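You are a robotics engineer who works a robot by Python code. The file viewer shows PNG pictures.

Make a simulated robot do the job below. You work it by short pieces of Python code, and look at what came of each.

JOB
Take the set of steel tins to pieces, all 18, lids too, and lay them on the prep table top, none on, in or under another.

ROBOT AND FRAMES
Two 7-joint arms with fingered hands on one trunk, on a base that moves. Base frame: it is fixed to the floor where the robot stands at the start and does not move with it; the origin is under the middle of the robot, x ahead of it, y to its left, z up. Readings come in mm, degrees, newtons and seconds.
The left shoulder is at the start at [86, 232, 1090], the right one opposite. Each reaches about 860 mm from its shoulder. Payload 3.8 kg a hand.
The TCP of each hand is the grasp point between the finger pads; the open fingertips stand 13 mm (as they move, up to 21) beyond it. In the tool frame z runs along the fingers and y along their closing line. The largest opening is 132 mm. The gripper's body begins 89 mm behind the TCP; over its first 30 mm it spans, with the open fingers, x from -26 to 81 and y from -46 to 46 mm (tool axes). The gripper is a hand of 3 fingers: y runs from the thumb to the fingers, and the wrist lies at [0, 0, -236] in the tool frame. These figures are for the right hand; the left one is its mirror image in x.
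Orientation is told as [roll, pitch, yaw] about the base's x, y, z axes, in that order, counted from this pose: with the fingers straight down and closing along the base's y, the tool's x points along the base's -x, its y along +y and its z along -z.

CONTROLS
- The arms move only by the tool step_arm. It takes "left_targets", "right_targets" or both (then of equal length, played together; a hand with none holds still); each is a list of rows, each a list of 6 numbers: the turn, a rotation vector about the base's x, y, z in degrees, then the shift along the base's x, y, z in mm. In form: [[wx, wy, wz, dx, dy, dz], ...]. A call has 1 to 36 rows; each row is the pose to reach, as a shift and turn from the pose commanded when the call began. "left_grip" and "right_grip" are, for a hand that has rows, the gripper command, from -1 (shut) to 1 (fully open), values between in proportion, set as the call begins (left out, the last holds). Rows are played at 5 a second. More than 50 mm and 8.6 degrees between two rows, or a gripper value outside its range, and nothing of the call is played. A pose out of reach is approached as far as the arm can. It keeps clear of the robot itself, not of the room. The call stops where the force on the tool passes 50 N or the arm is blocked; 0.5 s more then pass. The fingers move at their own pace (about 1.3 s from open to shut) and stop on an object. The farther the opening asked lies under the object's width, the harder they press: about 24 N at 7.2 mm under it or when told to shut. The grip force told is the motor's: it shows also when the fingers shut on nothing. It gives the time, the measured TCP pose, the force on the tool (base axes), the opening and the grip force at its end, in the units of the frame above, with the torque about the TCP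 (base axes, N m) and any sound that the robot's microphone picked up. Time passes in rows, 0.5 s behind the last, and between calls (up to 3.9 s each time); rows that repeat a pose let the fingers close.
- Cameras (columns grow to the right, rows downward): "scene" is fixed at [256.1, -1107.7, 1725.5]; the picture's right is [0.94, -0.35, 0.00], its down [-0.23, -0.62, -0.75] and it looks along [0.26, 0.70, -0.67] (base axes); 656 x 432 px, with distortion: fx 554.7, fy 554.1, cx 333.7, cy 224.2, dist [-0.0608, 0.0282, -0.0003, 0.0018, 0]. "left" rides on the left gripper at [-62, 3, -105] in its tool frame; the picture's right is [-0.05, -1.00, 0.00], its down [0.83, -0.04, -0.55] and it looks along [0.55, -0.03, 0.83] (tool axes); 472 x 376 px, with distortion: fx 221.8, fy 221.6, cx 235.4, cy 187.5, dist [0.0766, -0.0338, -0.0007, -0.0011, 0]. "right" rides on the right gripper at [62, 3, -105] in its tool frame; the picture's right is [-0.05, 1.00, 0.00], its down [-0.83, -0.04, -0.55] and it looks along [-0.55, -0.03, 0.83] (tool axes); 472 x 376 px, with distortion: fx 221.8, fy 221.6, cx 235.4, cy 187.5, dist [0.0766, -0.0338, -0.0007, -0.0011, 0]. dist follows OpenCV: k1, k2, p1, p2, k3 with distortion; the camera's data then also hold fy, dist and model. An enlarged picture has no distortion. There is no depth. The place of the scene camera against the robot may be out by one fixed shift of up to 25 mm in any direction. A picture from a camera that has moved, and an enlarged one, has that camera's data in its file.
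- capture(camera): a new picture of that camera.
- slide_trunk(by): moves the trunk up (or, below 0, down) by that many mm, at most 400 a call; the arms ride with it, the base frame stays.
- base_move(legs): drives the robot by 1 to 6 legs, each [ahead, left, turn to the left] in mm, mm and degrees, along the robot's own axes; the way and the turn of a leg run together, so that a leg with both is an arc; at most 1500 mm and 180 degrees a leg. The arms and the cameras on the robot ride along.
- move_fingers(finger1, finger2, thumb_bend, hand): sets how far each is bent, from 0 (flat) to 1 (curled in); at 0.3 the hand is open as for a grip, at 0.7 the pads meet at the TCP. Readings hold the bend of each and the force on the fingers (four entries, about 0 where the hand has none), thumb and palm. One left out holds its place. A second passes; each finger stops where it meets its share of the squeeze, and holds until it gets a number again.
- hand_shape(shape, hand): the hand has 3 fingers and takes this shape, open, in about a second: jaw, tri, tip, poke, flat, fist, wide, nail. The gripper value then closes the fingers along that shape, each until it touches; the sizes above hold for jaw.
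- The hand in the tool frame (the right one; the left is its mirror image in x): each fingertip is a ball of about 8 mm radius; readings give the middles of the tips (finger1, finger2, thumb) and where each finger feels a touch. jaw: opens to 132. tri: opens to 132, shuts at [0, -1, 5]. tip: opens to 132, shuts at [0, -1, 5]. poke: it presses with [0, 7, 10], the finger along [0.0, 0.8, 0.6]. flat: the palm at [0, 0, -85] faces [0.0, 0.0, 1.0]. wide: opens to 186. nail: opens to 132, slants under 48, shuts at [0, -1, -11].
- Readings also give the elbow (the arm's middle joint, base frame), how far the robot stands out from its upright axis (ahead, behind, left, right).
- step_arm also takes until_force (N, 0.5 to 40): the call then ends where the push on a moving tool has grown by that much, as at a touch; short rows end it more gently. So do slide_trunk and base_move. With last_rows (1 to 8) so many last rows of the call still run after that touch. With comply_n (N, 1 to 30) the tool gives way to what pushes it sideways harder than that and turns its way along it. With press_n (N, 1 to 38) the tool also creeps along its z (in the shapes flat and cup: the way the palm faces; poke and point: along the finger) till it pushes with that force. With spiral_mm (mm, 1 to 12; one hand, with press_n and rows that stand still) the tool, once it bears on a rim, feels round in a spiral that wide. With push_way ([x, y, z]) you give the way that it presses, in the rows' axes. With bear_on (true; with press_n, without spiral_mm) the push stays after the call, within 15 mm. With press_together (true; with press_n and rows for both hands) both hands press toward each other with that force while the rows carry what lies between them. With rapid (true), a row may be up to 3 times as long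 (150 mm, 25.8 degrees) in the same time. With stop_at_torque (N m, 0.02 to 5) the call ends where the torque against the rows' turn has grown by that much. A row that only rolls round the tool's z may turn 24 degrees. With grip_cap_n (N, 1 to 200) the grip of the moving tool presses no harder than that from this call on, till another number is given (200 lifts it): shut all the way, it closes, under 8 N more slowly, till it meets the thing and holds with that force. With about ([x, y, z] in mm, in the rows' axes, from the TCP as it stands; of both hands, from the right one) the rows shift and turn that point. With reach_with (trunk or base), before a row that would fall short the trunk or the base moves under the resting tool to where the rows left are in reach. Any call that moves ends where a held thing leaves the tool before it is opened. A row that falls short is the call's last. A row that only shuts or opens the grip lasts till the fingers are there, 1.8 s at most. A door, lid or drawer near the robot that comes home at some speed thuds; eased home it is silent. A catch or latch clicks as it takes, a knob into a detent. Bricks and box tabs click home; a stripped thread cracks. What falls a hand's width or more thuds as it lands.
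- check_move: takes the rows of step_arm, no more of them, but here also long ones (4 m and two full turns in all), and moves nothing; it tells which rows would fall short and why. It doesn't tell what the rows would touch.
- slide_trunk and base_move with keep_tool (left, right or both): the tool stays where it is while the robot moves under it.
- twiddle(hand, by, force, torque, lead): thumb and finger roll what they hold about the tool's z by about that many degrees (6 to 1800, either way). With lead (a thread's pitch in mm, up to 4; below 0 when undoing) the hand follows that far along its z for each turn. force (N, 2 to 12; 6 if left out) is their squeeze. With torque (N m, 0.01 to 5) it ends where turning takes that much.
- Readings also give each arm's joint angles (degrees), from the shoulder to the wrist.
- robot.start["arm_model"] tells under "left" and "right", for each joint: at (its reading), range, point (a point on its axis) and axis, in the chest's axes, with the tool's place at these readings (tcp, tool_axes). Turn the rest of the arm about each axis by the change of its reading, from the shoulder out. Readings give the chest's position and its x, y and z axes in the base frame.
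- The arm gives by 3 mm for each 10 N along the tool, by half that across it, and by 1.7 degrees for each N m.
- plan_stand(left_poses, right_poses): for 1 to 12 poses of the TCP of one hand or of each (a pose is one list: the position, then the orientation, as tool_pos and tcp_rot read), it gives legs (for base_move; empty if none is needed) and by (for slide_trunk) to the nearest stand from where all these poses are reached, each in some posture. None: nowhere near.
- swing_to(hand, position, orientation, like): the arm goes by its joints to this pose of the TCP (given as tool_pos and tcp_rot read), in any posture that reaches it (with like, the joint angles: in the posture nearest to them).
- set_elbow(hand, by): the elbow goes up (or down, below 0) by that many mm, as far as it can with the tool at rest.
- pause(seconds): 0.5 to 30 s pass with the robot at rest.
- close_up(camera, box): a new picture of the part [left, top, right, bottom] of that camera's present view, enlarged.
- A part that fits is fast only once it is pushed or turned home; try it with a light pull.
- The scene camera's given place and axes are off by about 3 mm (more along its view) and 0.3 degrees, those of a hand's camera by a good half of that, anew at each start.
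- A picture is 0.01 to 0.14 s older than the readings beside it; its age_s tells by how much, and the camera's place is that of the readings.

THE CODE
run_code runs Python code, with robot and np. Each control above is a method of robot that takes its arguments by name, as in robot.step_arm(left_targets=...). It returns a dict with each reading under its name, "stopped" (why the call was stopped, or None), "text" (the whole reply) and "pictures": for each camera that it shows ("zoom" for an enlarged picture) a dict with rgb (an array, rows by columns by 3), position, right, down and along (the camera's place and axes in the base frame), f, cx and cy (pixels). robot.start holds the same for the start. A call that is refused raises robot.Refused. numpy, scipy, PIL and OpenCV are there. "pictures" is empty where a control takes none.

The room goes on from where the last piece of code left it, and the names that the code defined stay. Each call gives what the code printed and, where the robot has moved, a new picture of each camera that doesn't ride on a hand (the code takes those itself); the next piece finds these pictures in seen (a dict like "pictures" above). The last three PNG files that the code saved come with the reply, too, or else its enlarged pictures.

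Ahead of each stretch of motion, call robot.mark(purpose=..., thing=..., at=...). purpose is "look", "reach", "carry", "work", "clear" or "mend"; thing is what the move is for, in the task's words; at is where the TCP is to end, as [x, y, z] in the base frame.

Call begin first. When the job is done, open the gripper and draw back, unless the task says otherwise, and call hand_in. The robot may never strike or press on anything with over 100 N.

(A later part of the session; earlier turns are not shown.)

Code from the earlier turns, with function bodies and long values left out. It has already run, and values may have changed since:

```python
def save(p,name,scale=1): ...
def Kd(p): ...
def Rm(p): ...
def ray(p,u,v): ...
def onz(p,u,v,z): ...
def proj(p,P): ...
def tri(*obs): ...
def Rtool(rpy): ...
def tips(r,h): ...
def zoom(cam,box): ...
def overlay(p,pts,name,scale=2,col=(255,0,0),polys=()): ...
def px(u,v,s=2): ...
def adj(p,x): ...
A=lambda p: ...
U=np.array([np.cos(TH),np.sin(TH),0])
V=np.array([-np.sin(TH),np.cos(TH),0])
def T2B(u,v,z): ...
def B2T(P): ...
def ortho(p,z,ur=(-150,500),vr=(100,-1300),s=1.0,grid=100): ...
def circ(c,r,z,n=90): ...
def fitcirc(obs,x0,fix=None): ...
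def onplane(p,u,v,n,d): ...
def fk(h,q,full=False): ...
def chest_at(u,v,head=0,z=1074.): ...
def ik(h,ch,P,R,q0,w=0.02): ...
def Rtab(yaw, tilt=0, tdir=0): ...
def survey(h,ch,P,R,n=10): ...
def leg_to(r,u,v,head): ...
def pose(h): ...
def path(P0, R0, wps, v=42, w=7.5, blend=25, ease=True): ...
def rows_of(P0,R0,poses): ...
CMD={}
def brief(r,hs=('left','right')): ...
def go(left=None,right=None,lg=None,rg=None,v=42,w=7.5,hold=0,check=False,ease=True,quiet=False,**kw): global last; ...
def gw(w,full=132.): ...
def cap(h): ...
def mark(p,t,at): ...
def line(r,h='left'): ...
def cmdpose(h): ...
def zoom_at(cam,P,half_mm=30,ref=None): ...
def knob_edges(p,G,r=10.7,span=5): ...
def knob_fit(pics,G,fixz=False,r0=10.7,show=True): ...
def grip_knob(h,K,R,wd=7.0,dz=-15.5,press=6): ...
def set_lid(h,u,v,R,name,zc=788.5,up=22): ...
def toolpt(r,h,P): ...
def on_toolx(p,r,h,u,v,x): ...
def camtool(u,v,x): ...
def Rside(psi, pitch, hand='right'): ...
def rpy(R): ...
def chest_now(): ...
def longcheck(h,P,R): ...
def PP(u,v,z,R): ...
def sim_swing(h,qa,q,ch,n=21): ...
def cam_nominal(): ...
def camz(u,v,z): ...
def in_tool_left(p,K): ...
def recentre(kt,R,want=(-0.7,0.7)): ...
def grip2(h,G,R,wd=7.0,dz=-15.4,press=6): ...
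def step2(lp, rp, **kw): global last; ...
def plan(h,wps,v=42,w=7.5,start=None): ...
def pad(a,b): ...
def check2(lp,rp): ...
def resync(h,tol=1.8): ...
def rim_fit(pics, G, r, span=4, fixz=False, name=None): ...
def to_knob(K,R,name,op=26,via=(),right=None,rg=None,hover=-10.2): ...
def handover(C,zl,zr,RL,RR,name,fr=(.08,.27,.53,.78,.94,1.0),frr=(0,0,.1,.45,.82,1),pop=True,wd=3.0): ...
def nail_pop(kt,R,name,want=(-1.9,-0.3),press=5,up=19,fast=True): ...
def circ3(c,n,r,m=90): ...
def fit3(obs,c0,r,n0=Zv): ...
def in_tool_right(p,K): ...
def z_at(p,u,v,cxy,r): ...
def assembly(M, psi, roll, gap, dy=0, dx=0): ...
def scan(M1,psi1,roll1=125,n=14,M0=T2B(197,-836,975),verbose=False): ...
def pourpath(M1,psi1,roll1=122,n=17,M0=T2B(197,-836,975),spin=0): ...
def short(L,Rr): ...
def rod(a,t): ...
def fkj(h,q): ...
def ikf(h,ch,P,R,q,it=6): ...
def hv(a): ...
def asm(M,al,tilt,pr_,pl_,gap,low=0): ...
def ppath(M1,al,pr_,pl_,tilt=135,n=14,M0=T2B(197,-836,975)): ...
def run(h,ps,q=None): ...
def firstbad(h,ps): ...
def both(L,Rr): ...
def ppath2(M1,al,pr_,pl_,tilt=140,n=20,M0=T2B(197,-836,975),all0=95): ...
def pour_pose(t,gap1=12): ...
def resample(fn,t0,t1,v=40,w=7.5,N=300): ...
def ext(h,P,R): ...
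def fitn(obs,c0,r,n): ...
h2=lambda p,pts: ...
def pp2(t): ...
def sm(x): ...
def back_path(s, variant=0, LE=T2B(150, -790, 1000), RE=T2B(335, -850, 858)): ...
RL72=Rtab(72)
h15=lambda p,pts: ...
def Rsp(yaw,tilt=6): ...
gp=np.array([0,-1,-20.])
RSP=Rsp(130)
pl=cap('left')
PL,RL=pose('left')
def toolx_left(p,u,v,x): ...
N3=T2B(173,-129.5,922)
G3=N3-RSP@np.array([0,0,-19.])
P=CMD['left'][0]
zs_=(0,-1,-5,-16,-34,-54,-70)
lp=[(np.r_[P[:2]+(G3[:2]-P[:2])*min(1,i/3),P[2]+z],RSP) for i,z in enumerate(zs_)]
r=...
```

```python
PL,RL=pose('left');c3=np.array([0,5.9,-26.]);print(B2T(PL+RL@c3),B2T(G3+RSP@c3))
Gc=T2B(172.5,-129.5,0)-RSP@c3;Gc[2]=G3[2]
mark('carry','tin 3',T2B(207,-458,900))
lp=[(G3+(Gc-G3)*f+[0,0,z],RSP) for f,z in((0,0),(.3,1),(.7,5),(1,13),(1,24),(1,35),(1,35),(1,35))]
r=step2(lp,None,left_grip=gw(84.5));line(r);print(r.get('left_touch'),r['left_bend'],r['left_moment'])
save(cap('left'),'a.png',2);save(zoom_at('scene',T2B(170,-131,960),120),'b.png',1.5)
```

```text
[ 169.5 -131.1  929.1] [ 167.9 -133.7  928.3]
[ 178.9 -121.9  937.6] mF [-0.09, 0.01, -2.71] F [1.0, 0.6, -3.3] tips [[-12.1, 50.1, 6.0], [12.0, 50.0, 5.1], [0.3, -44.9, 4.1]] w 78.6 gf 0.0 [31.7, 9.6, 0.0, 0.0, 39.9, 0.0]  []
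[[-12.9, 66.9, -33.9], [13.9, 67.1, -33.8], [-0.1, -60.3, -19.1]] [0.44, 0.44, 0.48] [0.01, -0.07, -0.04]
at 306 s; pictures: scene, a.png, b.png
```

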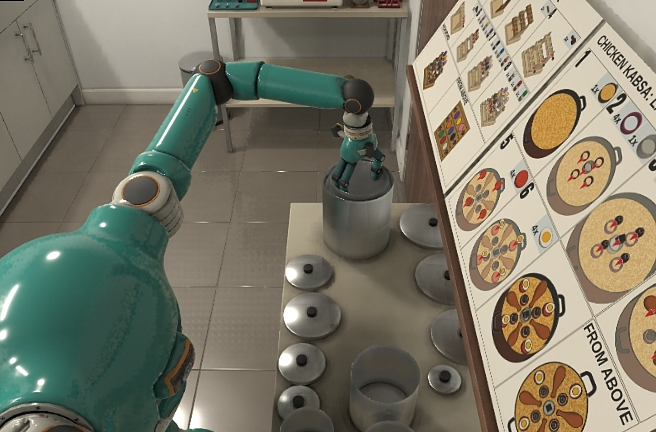

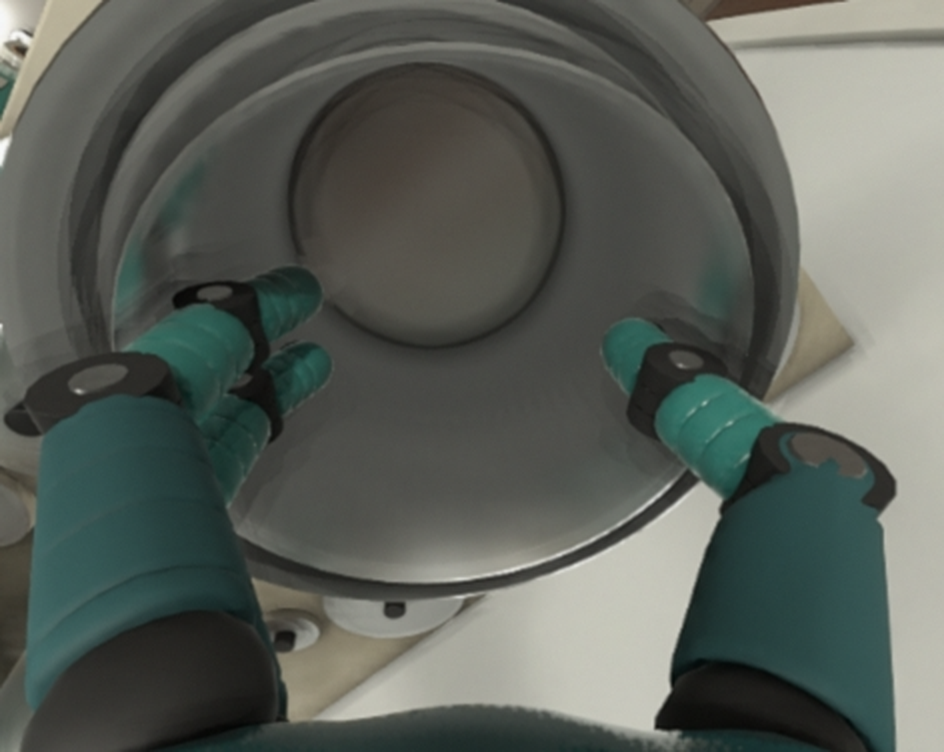

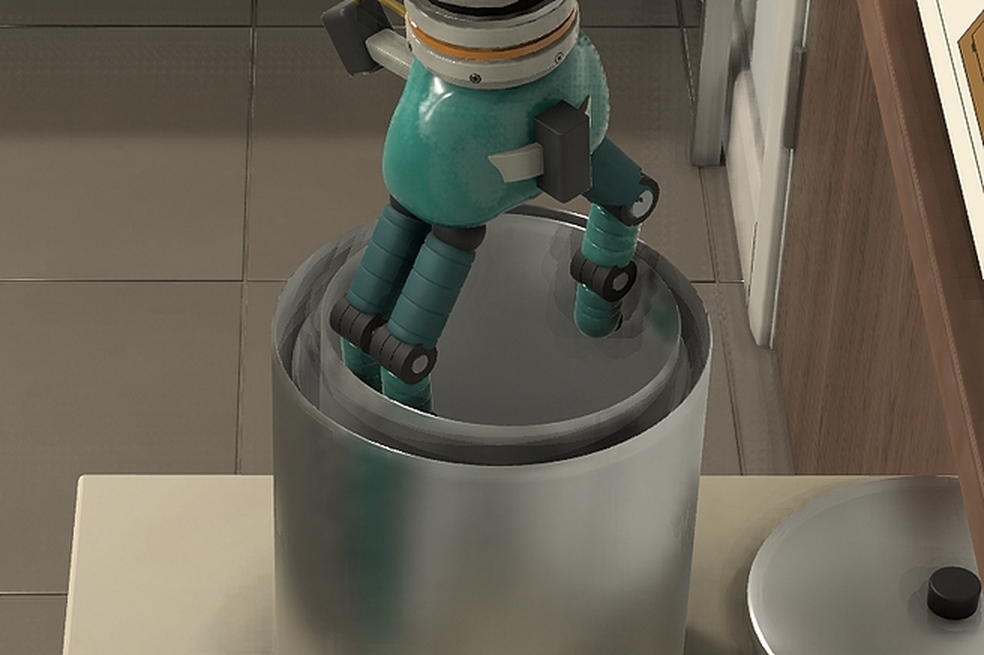

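```python
c3=np.array([0,4.,-26]);off=RSP@c3;off[2]=0
W=lambda u,v,z:(T2B(u,v,z)-off,RSP)
lp=plan('left',[W(172.3,-129.6,965),W(172.3,-129.6,1082),W(174,-165,1098),W(180,-290,1092),W(198,-425,1005),W(205,-459,945),W(205,-460,911)],v=30)
print(len(lp),firstbad('left',lp+[W(205,-460,893)]))
if firstbad('left',lp)==99:
    r=step2(lp,None);line(r);print(r.get('left_touch'),r['left_joint angles'])
    if not r['stopped']:
        r=go(left=[W(205,-460,893)],v=4,until_force=4.5,quiet=True);line(r);print(r.get('left_touch'))
save(cap('left'),'a.png',2)
```

```text
21 99
[ 210.5 -454.2  909.9] mF None F [0.1, -0.2, -2.6] tips [[-12.1, 50.1, 6.0], [11.9, 49.3, 4.9], [0.3, -44.9, 4.1]] w 78.1 gf 0.0 [32.6, 8.3, 0.0, 0.0, 39.9, 0.1]  []
[[-12.4, 66.4, -34.7], [14.6, 67.0, -33.2], [0.7, -59.6, -19.3]] [121.1, 67.4, -87.0, 107.9, 97.5, -83.8, -74.1]
left T [ 210.8 -454.6  897.1] rot [-6.3, 0.2, 109.6] F [0.2, 0.1, -1.0] M [0.02, -0.11, 0.01] w 78.5 gf 0.0 ff [32.6, 8.9, 0.0, 0.0, 41.0, 0.0] 
    elbow [  43.9 -214.5 1173.2] q [119.7, 67.2, -87.3, 108.8, 95.6, -82.6, -73.0]
  t 312.2 stopped stopped in row 6 (left hand): the force on the tool changed by as much as was asked; the commanded pose now lies on the row's line, as far along as the tool got ["left joints allow a turn about the tool's z of: [90.0, -240.0]", "stopped in row 6 (left hand): the force on the tool changed by as much as was asked; the commanded pose now lies on the row's line, as far along as the tool got"]
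[ 210.8 -454.6  897.1] mF None F [0.2, 0.1, -1.0] tips [[-12.5, 48.4, 6.7], [12.7, 50.2, 4.3], [0.3, -44.9, 4.1]] w 78.5 gf 0.0 [32.6, 8.9, 0.0, 0.0, 41.0, 0.0] stopped in row 6 (left hand): the force on the tool changed by as much as was asked; the commanded pose now lies on the row's line, as far along as the tool got []
[[-13.3, 67.1, -34.2], [13.8, 67.1, -32.6], [-0.4, -59.6, -19.1]]
at 312 s; pictures: scene, a.png
```

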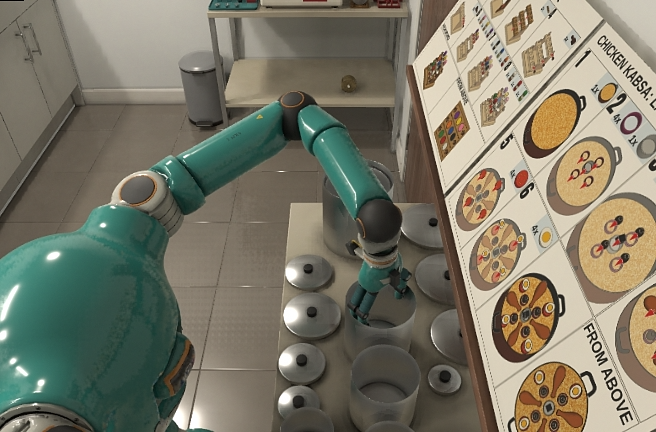

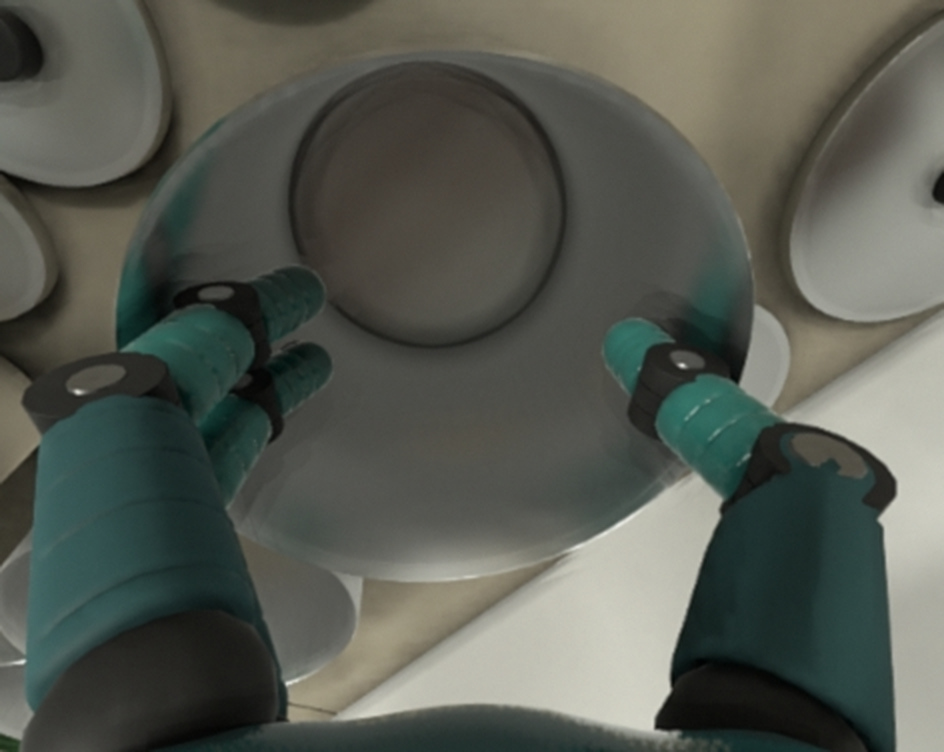

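```python
Pm,_=pose('left');CMD['left']=(np.r_[W(205,-460,0)[0][:2],Pm[2]],RSP);P=CMD['left'][0]
N2=T2B(172,-129.5,937);G2=N2-RSP@np.array([0,3.5,-19.])
mark('reach','tin 2, from inside',G2)
lp=[(P,RSP),(P,RSP)]+plan('left',[(P+[0,0,48],RSP),(T2B(198,-400,985),RSP),(T2B(182,-200,1002),RSP),(G2+[0,0,78],RSP),(G2+[0,0,28],RSP)],v=38)
r=step2(lp,None,left_grip=gw(64));line(r)
pl=cap('left');overlay(pl,[N2],'a.png',scale=2,polys=[circ(N2,73,944),circ(N2,81,959.5)]);save(zoom_at('scene',T2B(190,-300,880),260),'b.png',1.5)
```

```text
[ 175.5 -124.1  947.1] mF None F [0.8, 0.1, -0.3] tips [[-12.4, 39.6, 5.0], [12.0, 39.8, 5.2], [0.2, -40.8, 3.9]] w 64.3 gf 0.0 [0.0, 0.0, 0.1, 0.1, 0.1, 0.1]  []
at 316 s; pictures: scene, a.png, b.png
```

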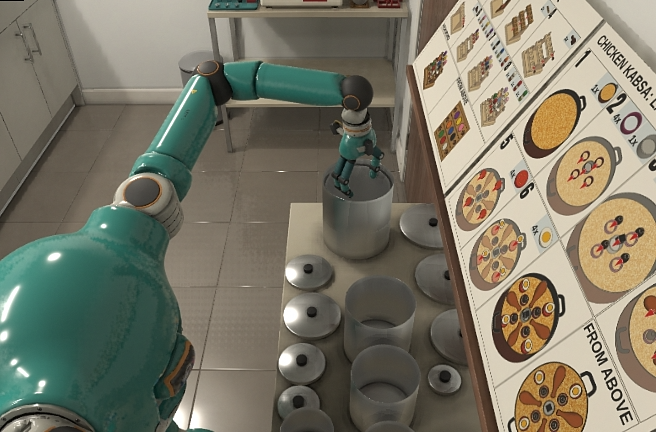

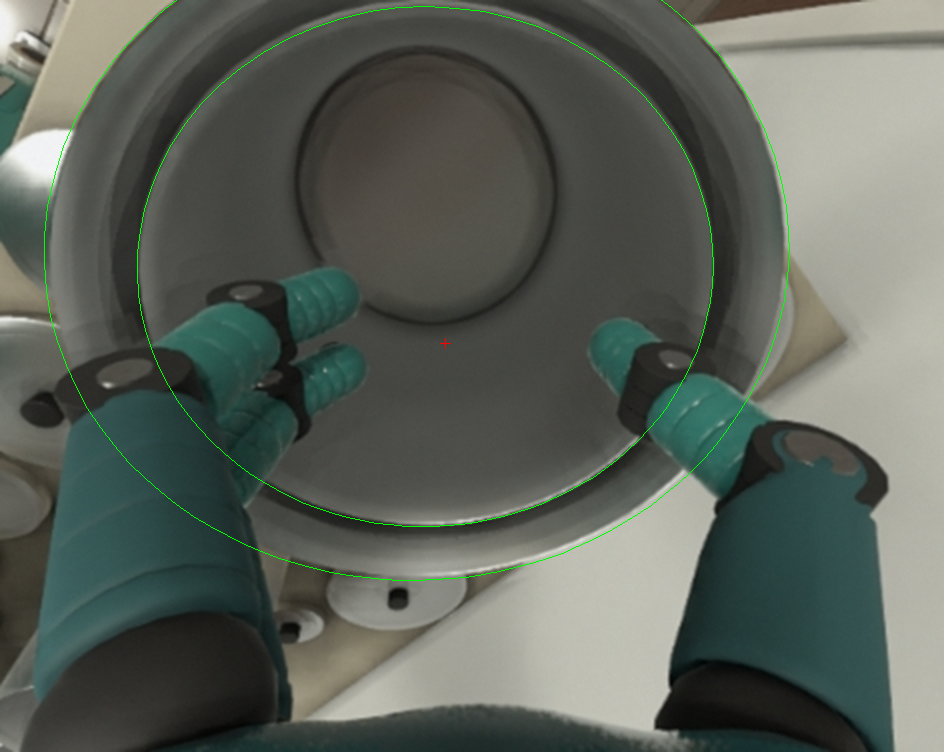

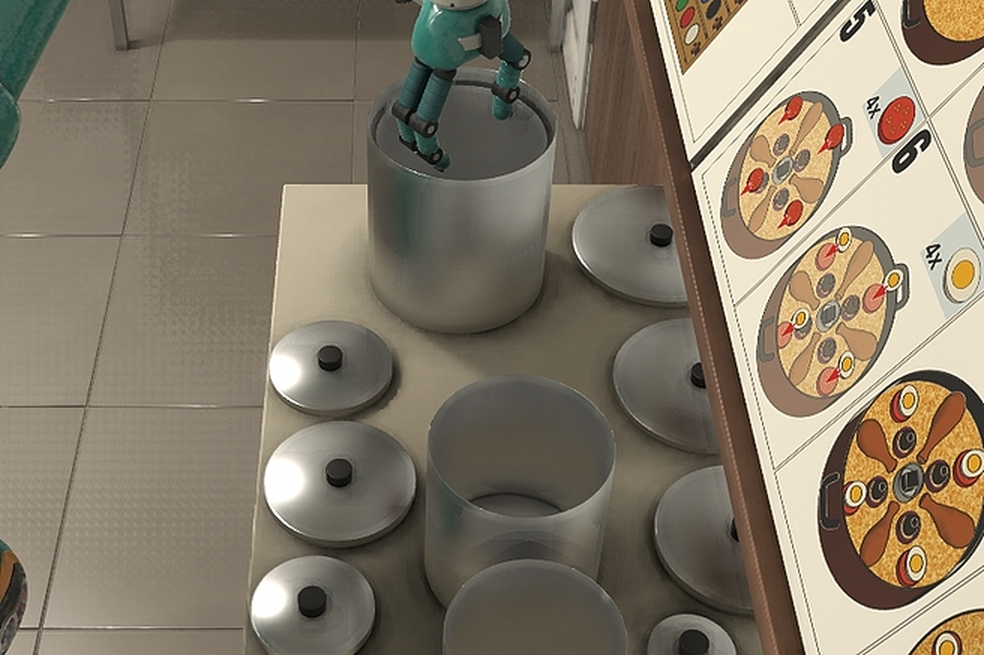

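```python
zs=zoom_at('scene',T2B(190,-300,880),260)
for nm,pts,z,c0 in(('T3',[(427,440),(460,392),(520,375),(580,392),(615,450),(590,500),(525,517),(455,495)],924,(205,-460)),('L5',[(270,368),(300,326),(335,320),(380,336),(394,370),(370,402),(330,410)],788,(58,-256)),('L4',[(264,482),(295,432),(340,420),(395,438),(416,485),(390,528),(340,541)],788,(70,-385)),('L2',[(613,380),(635,335),(680,318),(630,420),(690,446)],788,(378,-276))):
    x,e=fitcirc(h15(zs,pts),np.r_[T2B(*c0,0)[:2],60,z],fix=z);print(nm,B2T(np.r_[x[:2],z]),round(x[2],1),round(e,1))
r=go(left=[(G2,RSP)],v=9,quiet=True);line(r)
if not r['stopped']:
    r=go(left=[],lg=gw(103),hold=3,quiet=True);line(r);print(r.get('left_touch'),r['left_bend'],r['left_moment'])
save(cap('left'),'a.png',2)
```

```text
T3 [ 202.6 -461.3  924. ] 66.1 1.5
L5 [  57.6 -255.   788. ] 54.6 1.3
L4 [  68.5 -382.6  788. ] 62.3 1.5
L2 [ 376.9 -275.4  788. ] 76.8 2.9
[ 177.1 -124.8  917.1] mF None F [0.8, -0.6, 0.2] tips [[-12.4, 39.6, 5.0], [12.0, 39.8, 5.2], [0.2, -40.8, 3.9]] w 64.3 gf 0.0 [0.0, 0.0, 0.1, 0.0, 0.1, 0.0]  []
[ 176.8 -124.8  917. ] mF [-0.91, -0.21, 0.0] F [-0.7, -0.8, 0.7] tips [[-12.5, 58.2, 6.0], [12.1, 59.2, 5.6], [-0.2, -58.9, 3.4]] w 100.8 gf 0.1 [3.3, 1.5, 0.1, 0.1, 5.7, 0.1]  []
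[[-12.6, 71.8, -23.3], [12.2, 72.4, -17.1], [-1.7, -70.8, -16.5]] [0.4, 0.39, 0.4] [-0.05, 0.09, -0.01]
at 319 s; pictures: scene, a.png
```

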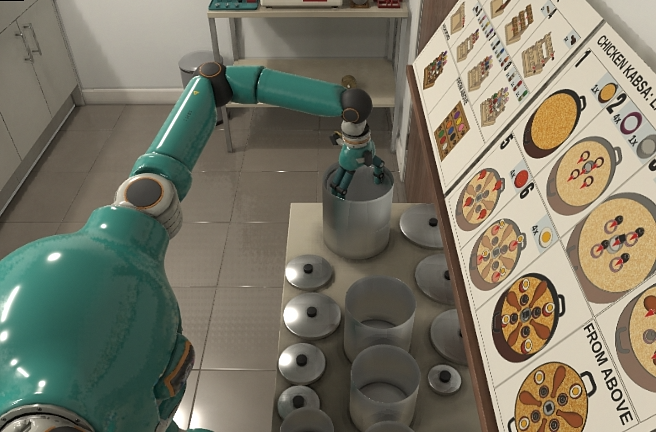

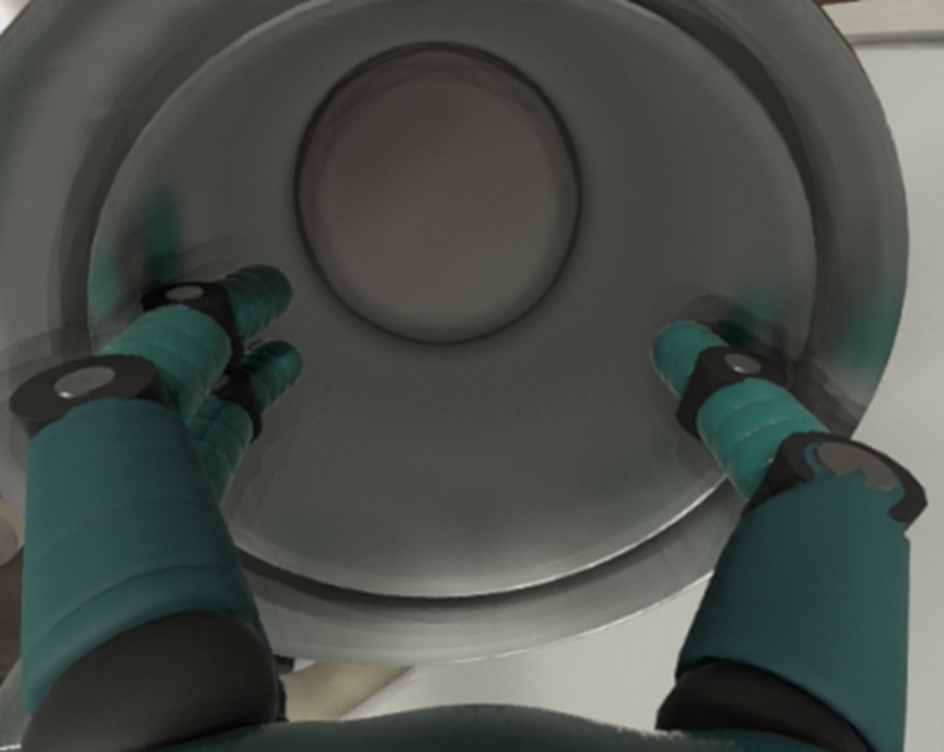

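```python
c2=np.array([0,1.2,-20.]);off=RSP@c2;off[2]=0;print(B2T(G2+off))
mark('carry','tin 2',T2B(208,-301,915))
Gc=T2B(172.5,-129,0)-off;Gc[2]=G2[2]
lp=[(G2+(Gc-G2)*f+[0,0,z],RSP) for f,z in((0,0),(0,0),(.3,2),(.7,9),(1,20),(1,31),(1,36),(1,36))]
r=step2(lp,None,left_grip=gw(108));line(r);print(r.get('left_touch'),r['left_bend'],r['left_moment'])
save(cap('left'),'a.png',2);save(zoom_at('scene',T2B(170,-131,960),120),'b.png',1.5)
```

```text
[ 173.7 -128.1  918.5]
[ 175.5 -124.5  954.1] mF None F [-0.1, 1.0, -4.0] tips [[-11.8, 60.6, 6.0], [11.5, 60.1, 6.0], [0.1, -60.1, 5.6]] w 104.5 gf 0.0 [11.6, 8.3, 0.0, 0.0, 19.8, 0.1]  []
[[-13.5, 71.5, -19.7], [11.5, 73.5, -18.9], [-0.9, -71.0, -15.0]] [0.38, 0.38, 0.39] [0.0, -0.01, 0.02]
at 322 s; pictures: scene, a.png, b.png
```

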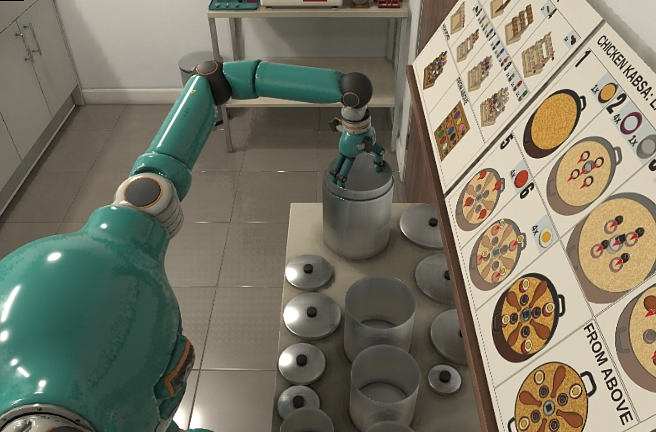

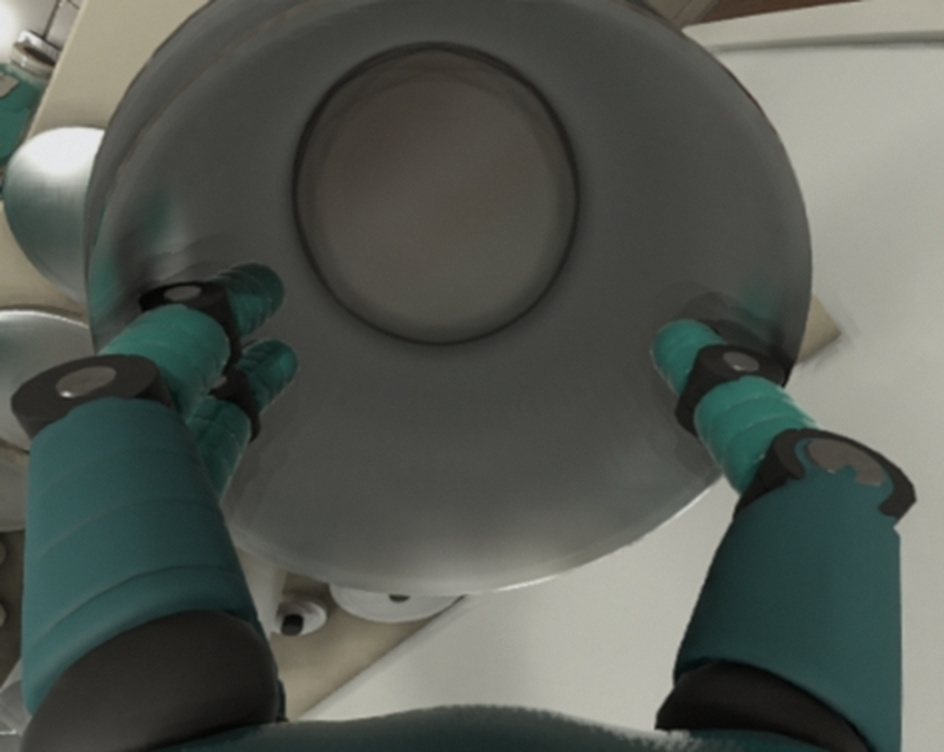

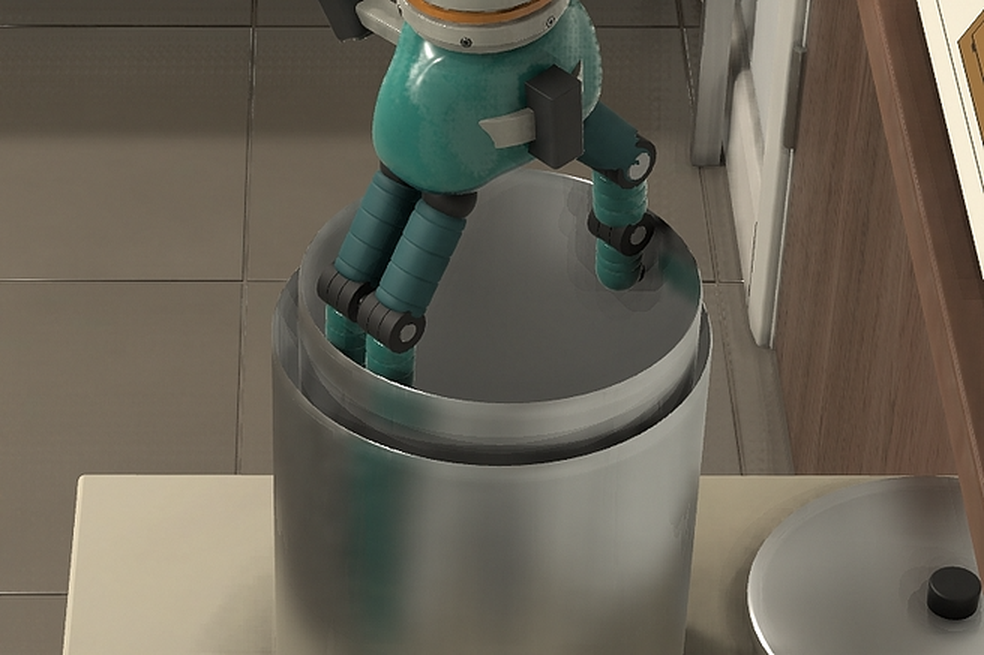

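```python
lp=plan('left',[W(171.5,-129.3,985),W(171.5,-129.3,1098),W(173,-160,1111),W(184,-280,1108),W(192,-297,1085),W(208,-301,1020),W(208,-301,927)],v=28)
fb=firstbad('left',lp+[W(208,-301,908)]);print(len(lp),fb)
if fb==99:
    r=step2(lp,None,left_grip=gw(112));line(r);print(r.get('left_touch'),r['left_joint angles'])
    if not r['stopped']:
        r=go(left=[W(208,-301,908)],v=4,until_force=5,quiet=True);line(r);print(r.get('left_touch'))
save(cap('left'),'a.png',2)
```

```text
19 99
[ 210.9 -297.5  925.7] mF None F [0.3, 0.6, -0.2] tips [[-11.8, 62.4, 4.9], [11.4, 64.0, 4.9], [-0.1, -64.7, 4.3]] w 109.7 gf 0.1 [0.0, 0.0, 0.0, 0.0, 0.1, 0.1]  []
None [115.9, 88.6, -84.2, 106.9, 98.0, -85.5, -96.4]
[ 211.2 -298.1  908.1] mF None F [-0.1, 0.5, -0.5] tips [[-11.9, 63.3, 4.3], [11.4, 64.0, 4.9], [-0.1, -64.7, 4.3]] w 110.1 gf 0.0 [0.0, 0.0, 0.0, 0.1, 0.0, 0.0]  []
None
at 328 s; pictures: scene, a.png
```

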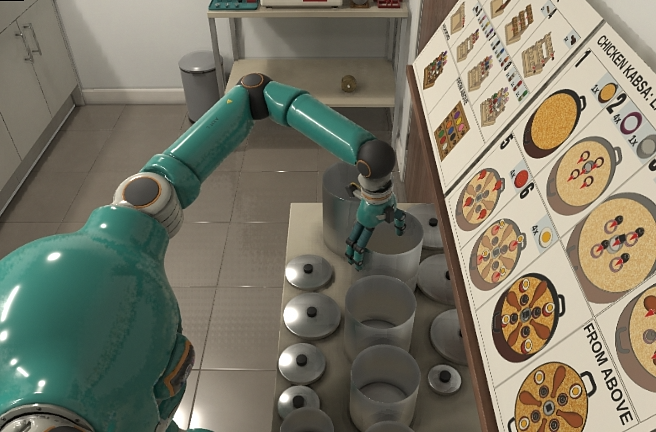

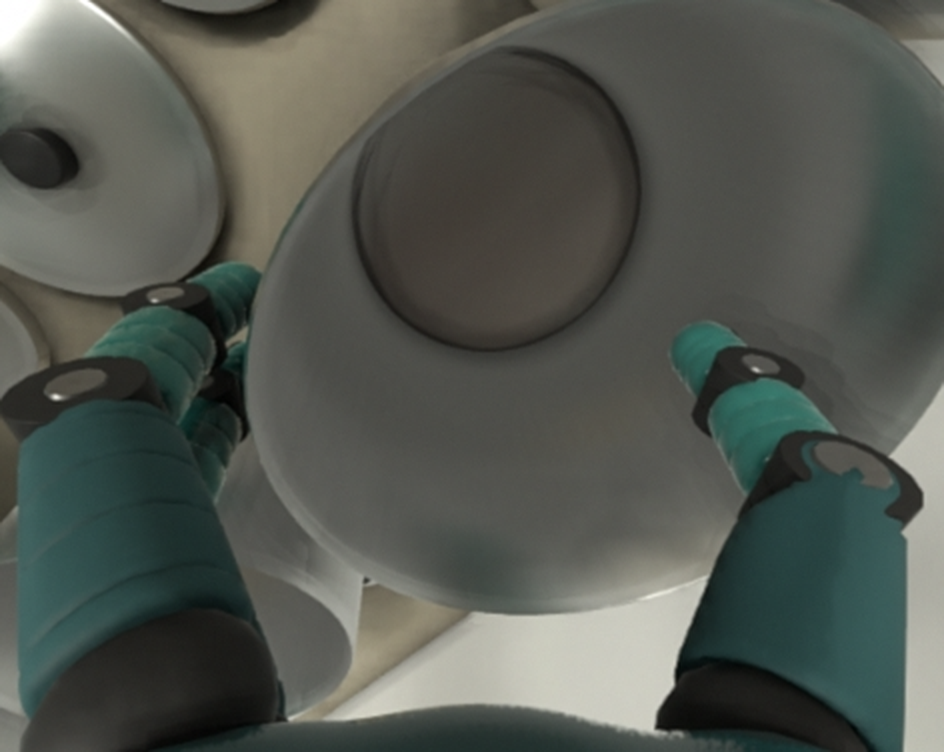

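```python
pl=cap('left');zs=zoom_at('scene',T2B(250,-280,850),200);save(zs,'b.png',1.5)
PL,RL=pose('left')
rim=h2(pl,[(247,380),(262,290),(320,180),(420,85),(530,15),(850,12),(930,70),(930,400),(700,578),(540,613),(400,592),(290,505)])
c,n,e=fit3(rim,T2B(235,-280,942),73.3);print('rim',B2T(c),B2T(PL+RL@in_tool_left(pl,c)),'normal',n@U,n@V,n[2],e)
bot=h2(pl,[(353,205),(390,110),(510,47),(600,88),(641,185),(600,290),(490,351),(390,305)])
c2_,e=fitn(bot,T2B(235,-280,782),71.5,n);print('bottom',B2T(c2_),e)
save(cap('right'),'c.png',2)
```

```text
rim [ 230.5 -279.8  939.4] [ 232.5 -281.2  940.9] normal 0.0069393827929203665 0.002986049125809794 0.9999714638313792 0.5938788787788098
bottom [ 230.3 -279.7  782.5] 1.9191952742725675
at 328 s; pictures: b.png, c.png
```

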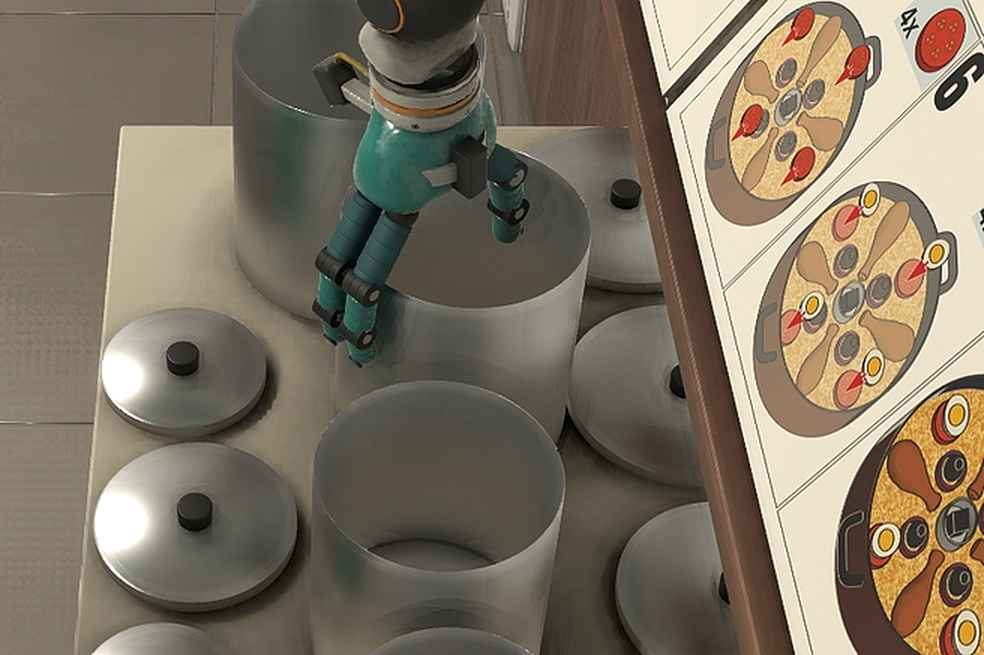

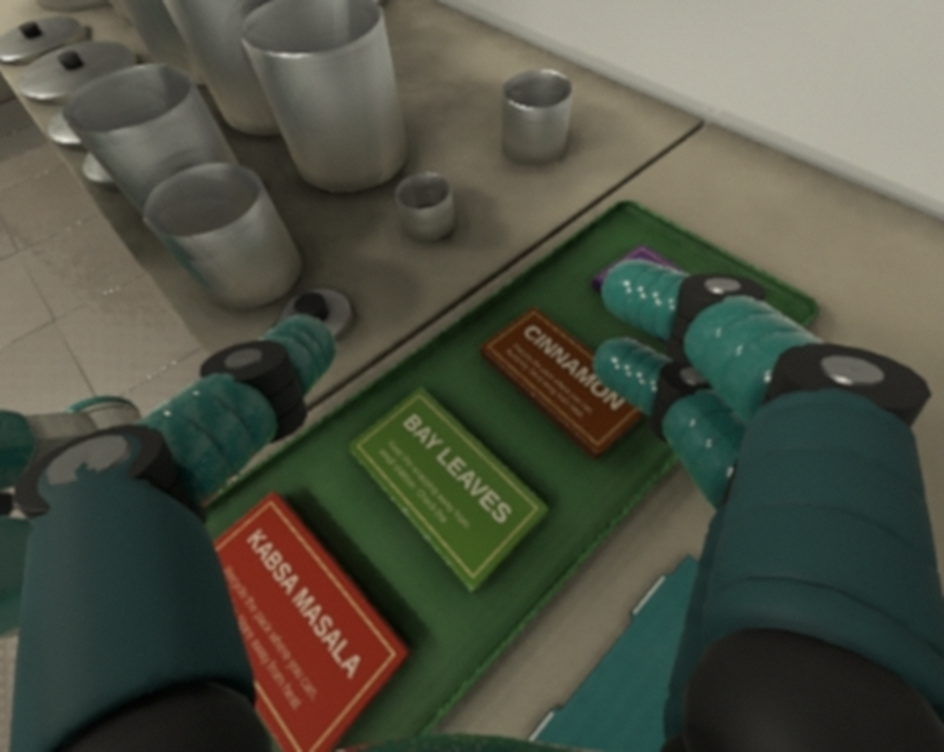

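```python
P=CMD['left'][0];Cn=T2B(232,-280.7,930);Gn=Cn-RSP@np.array([0,1.2,-20.])
mark('mend','tin 2, which slipped off and stands against lid 2',Gn)
S=P+hv(220)*6
lp=[(P+hv(220)*5+[0,0,6],RSP),(S+[0,0,30],RSP),(S+[0,0,55],RSP),(P+hv(220)*-2+[0,0,65],RSP),((P+Gn)/2*[1,1,0]+hv(40)*4+[0,0,974],RSP),(np.r_[Gn[:2],966],RSP),(np.r_[Gn[:2],950],RSP),(np.r_[Gn[:2],937],RSP)]
print(firstbad('left',lp),B2T(Gn),B2T(Gn-236*RSP[:,2]))
r=step2(lp,None,left_grip=gw(80));line(r)
pl=cap('left');overlay(pl,[Cn],'a.png',scale=2,polys=[circ(Cn,73,940)])
```

```text
99 [ 234.5 -278.6  910.2] [ 215.6 -294.4 1144.9]
[ 234.6 -277.4  937.7] mF None F [-0.3, 0.1, -1.3] tips [[-11.9, 47.8, 5.9], [12.3, 46.9, 5.1], [0.0, -48.5, 3.9]] w 78.5 gf 0.0 [0.0, 0.0, 0.0, 0.1, 0.1, 0.0]  []
at 330 s; pictures: scene, a.png
```

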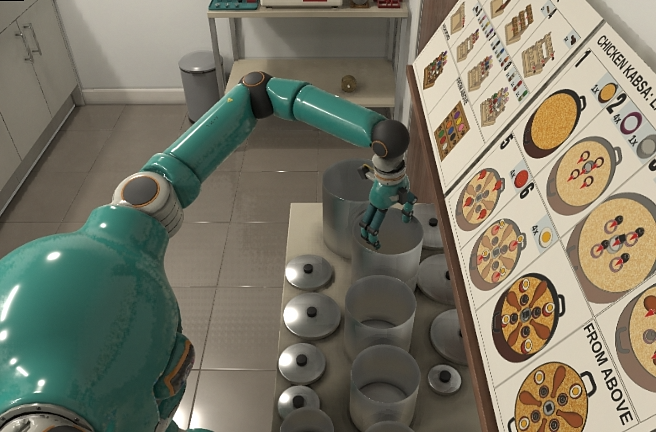

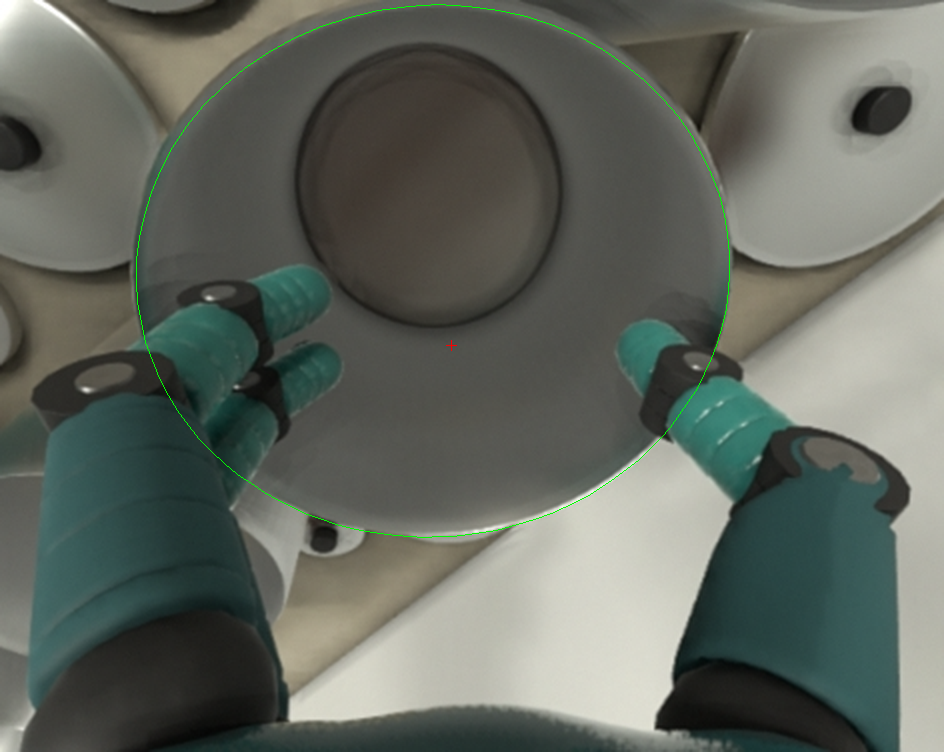

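```python
r=go(left=[(Gn,RSP)],v=9,quiet=True);line(r)
if not r['stopped']:
    r=go(left=[],lg=gw(109),hold=2,quiet=True);line(r);print(r.get('left_touch'))
zs=zoom_at('scene',T2B(220,-200,880),200);overlay(zs,[],'b.png',scale=2,polys=[circ(T2B(170,-130,0),81.5,959.5),circ(T2B(170,-130,0),81.5,779),circ(T2B(202.6,-461.3,0),66,924),circ(T2B(377,-275.4,0),76.8,788),circ(T2B(370,-100,0),84,788)])
```

```text
[ 234.2 -277.1  910. ] mF None F [-0.5, 0.8, -0.9] tips [[-11.9, 47.8, 5.9], [12.3, 46.9, 5.1], [0.0, -48.5, 3.9]] w 78.5 gf 0.1 [0.1, 0.1, 0.1, 0.0, 0.0, 0.0]  []
[ 233.9 -277.2  910.2] mF [-0.92, -0.44, 0.26] F [-1.6, -0.9, -0.5] tips [[-12.3, 59.9, 6.4], [12.5, 59.8, 5.9], [-1.0, -59.9, 5.4]] w 105.5 gf 0.1 [6.6, 6.6, 0.0, 0.1, 14.6, 0.1]  []
[[-14.0, 71.5, -16.4], [12.8, 72.5, -16.7], [-0.8, -71.0, -14.8]]
at 333 s; pictures: scene, b.png
```

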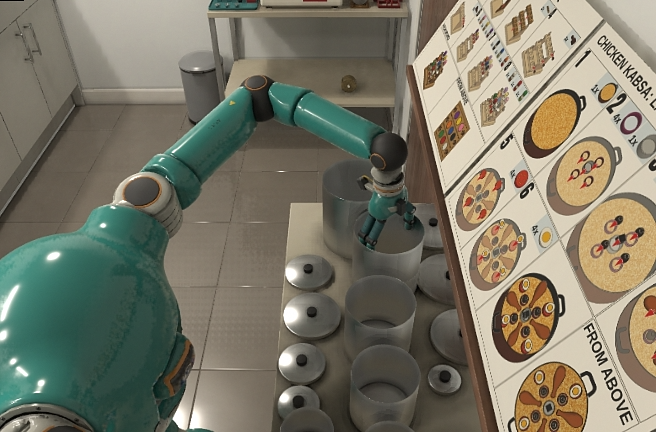

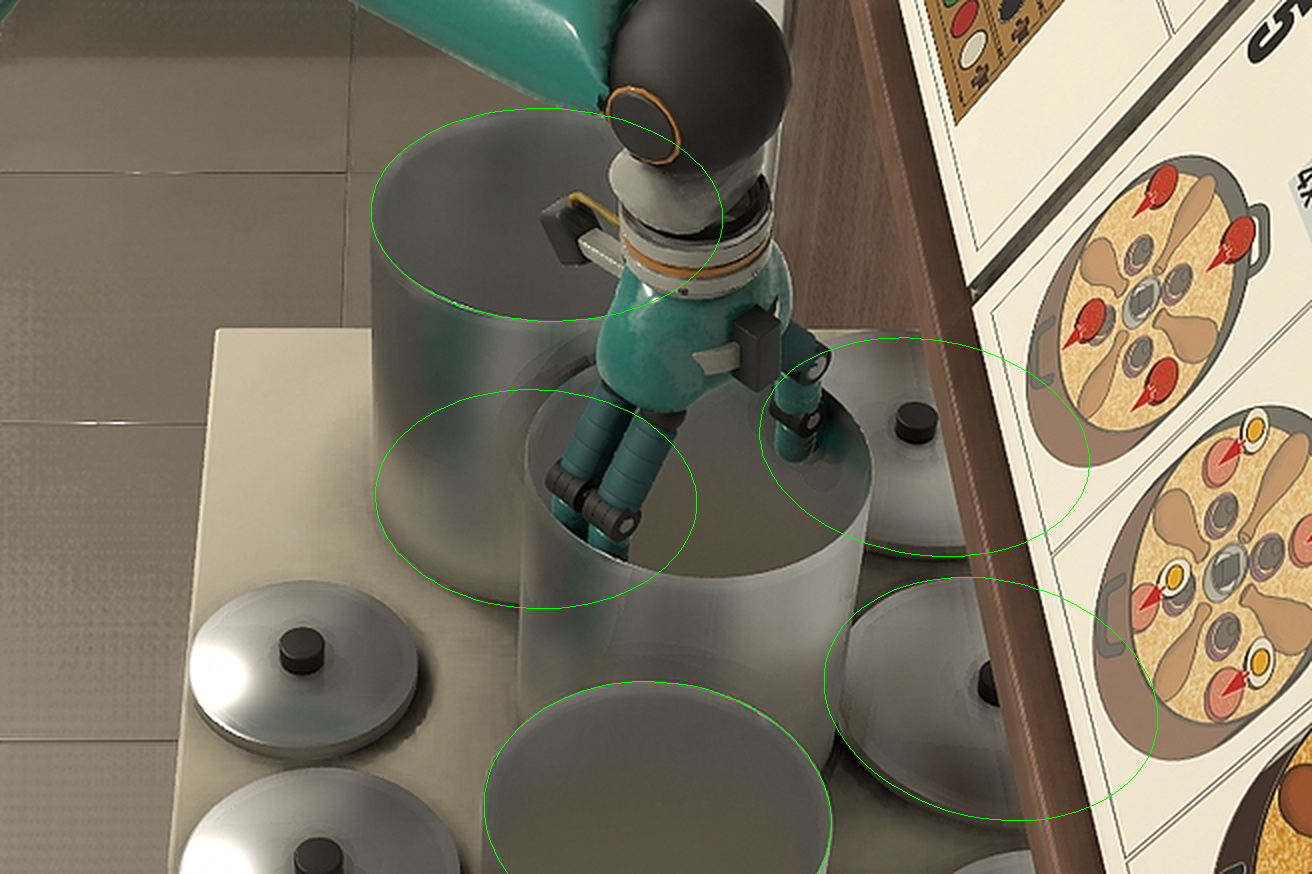

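```python
E=Gn+T2B(209,-301,0)-T2B(232,-280.7,0)
mark('mend','tin 2, into the middle of its gap',E)
lp=[(Gn+(E-Gn)*f+[0,0,z],RSP) for f,z in((0,0),(0,2),(.12,3.5),(.38,3.5),(.66,3.5),(.9,3),(1,1.5),(1,0),(1,0))]
r=step2(lp,None,left_grip=gw(112.5));line(r);print(r.get('left_touch'))
pl=cap('left');save(pl,'a.png',2)
```

```text
[ 211.1 -298.2  911.7] mF None F [-1.4, -0.9, 1.6] tips [[-11.8, 60.8, 6.0], [12.5, 60.8, 6.3], [0.8, -54.2, 5.2]] w 113.2 gf 0.1 [21.8, 21.4, 0.0, 0.1, 44.1, 0.0]  []
[[-14.0, 72.1, -18.6], [12.9, 72.8, -20.3], [0.3, -70.7, -13.7]]
at 336 s; pictures: scene, a.png
```

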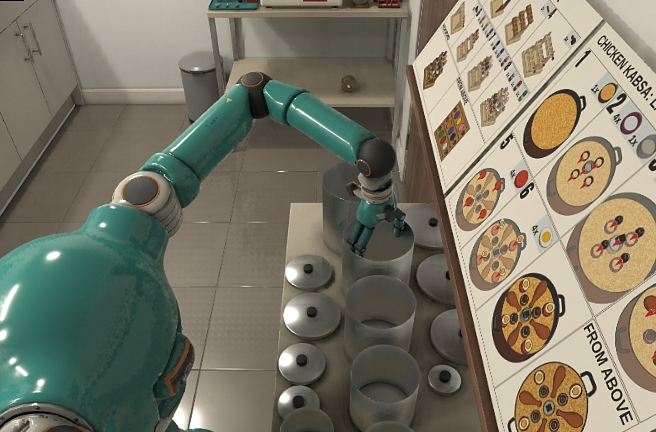

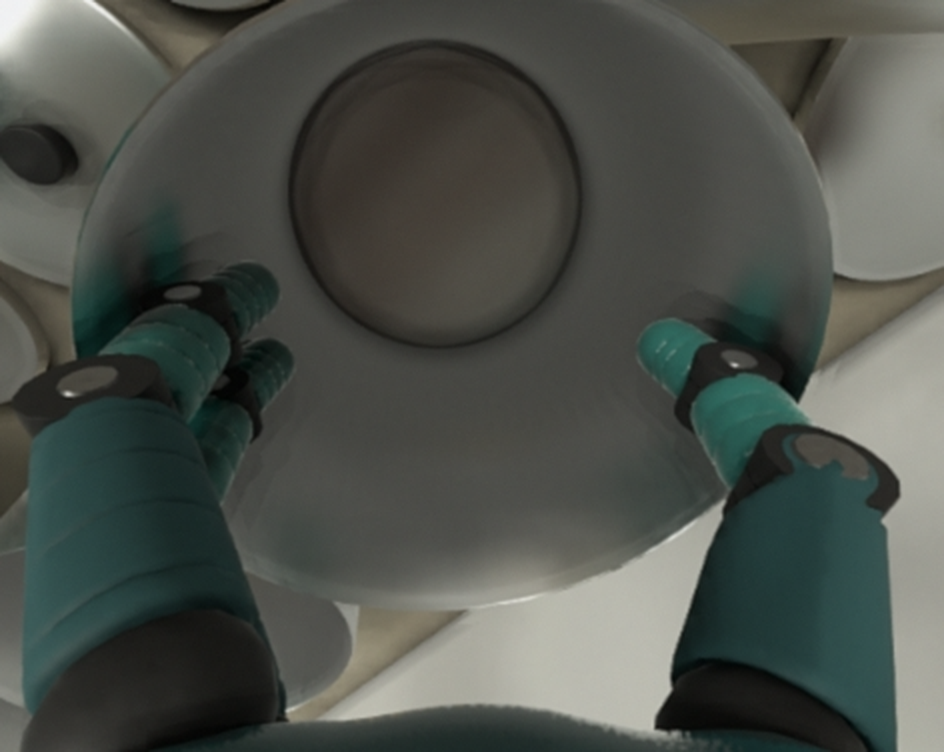

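```python
P=CMD['left'][0];mark('clear','tin 2',T2B(0,-260,1060))
lp=[(P,RSP),(P,RSP)]+plan('left',[(P+[0,0,62],RSP),(T2B(165,-292,1060),RSP)],v=34)
r=step2(lp,None,left_grip=gw(76));line(r)
pl=cap('left');save(pl,'a.png',2)
END=(T2B(-30,-130,1060),RSP)
print(firstbad('left',plan('left',[END])))
```

```text
[ 165.3 -290.5 1060.2] mF None F [0.2, 0.1, 0.0] tips [[-11.5, 45.3, 4.9], [12.2, 45.7, 4.9], [-0.3, -46.3, 3.9]] w 75.8 gf 0.1 [0.0, 0.1, 0.0, 0.1, 0.0, 0.0]  []
99
at 338 s; pictures: scene, a.png
```

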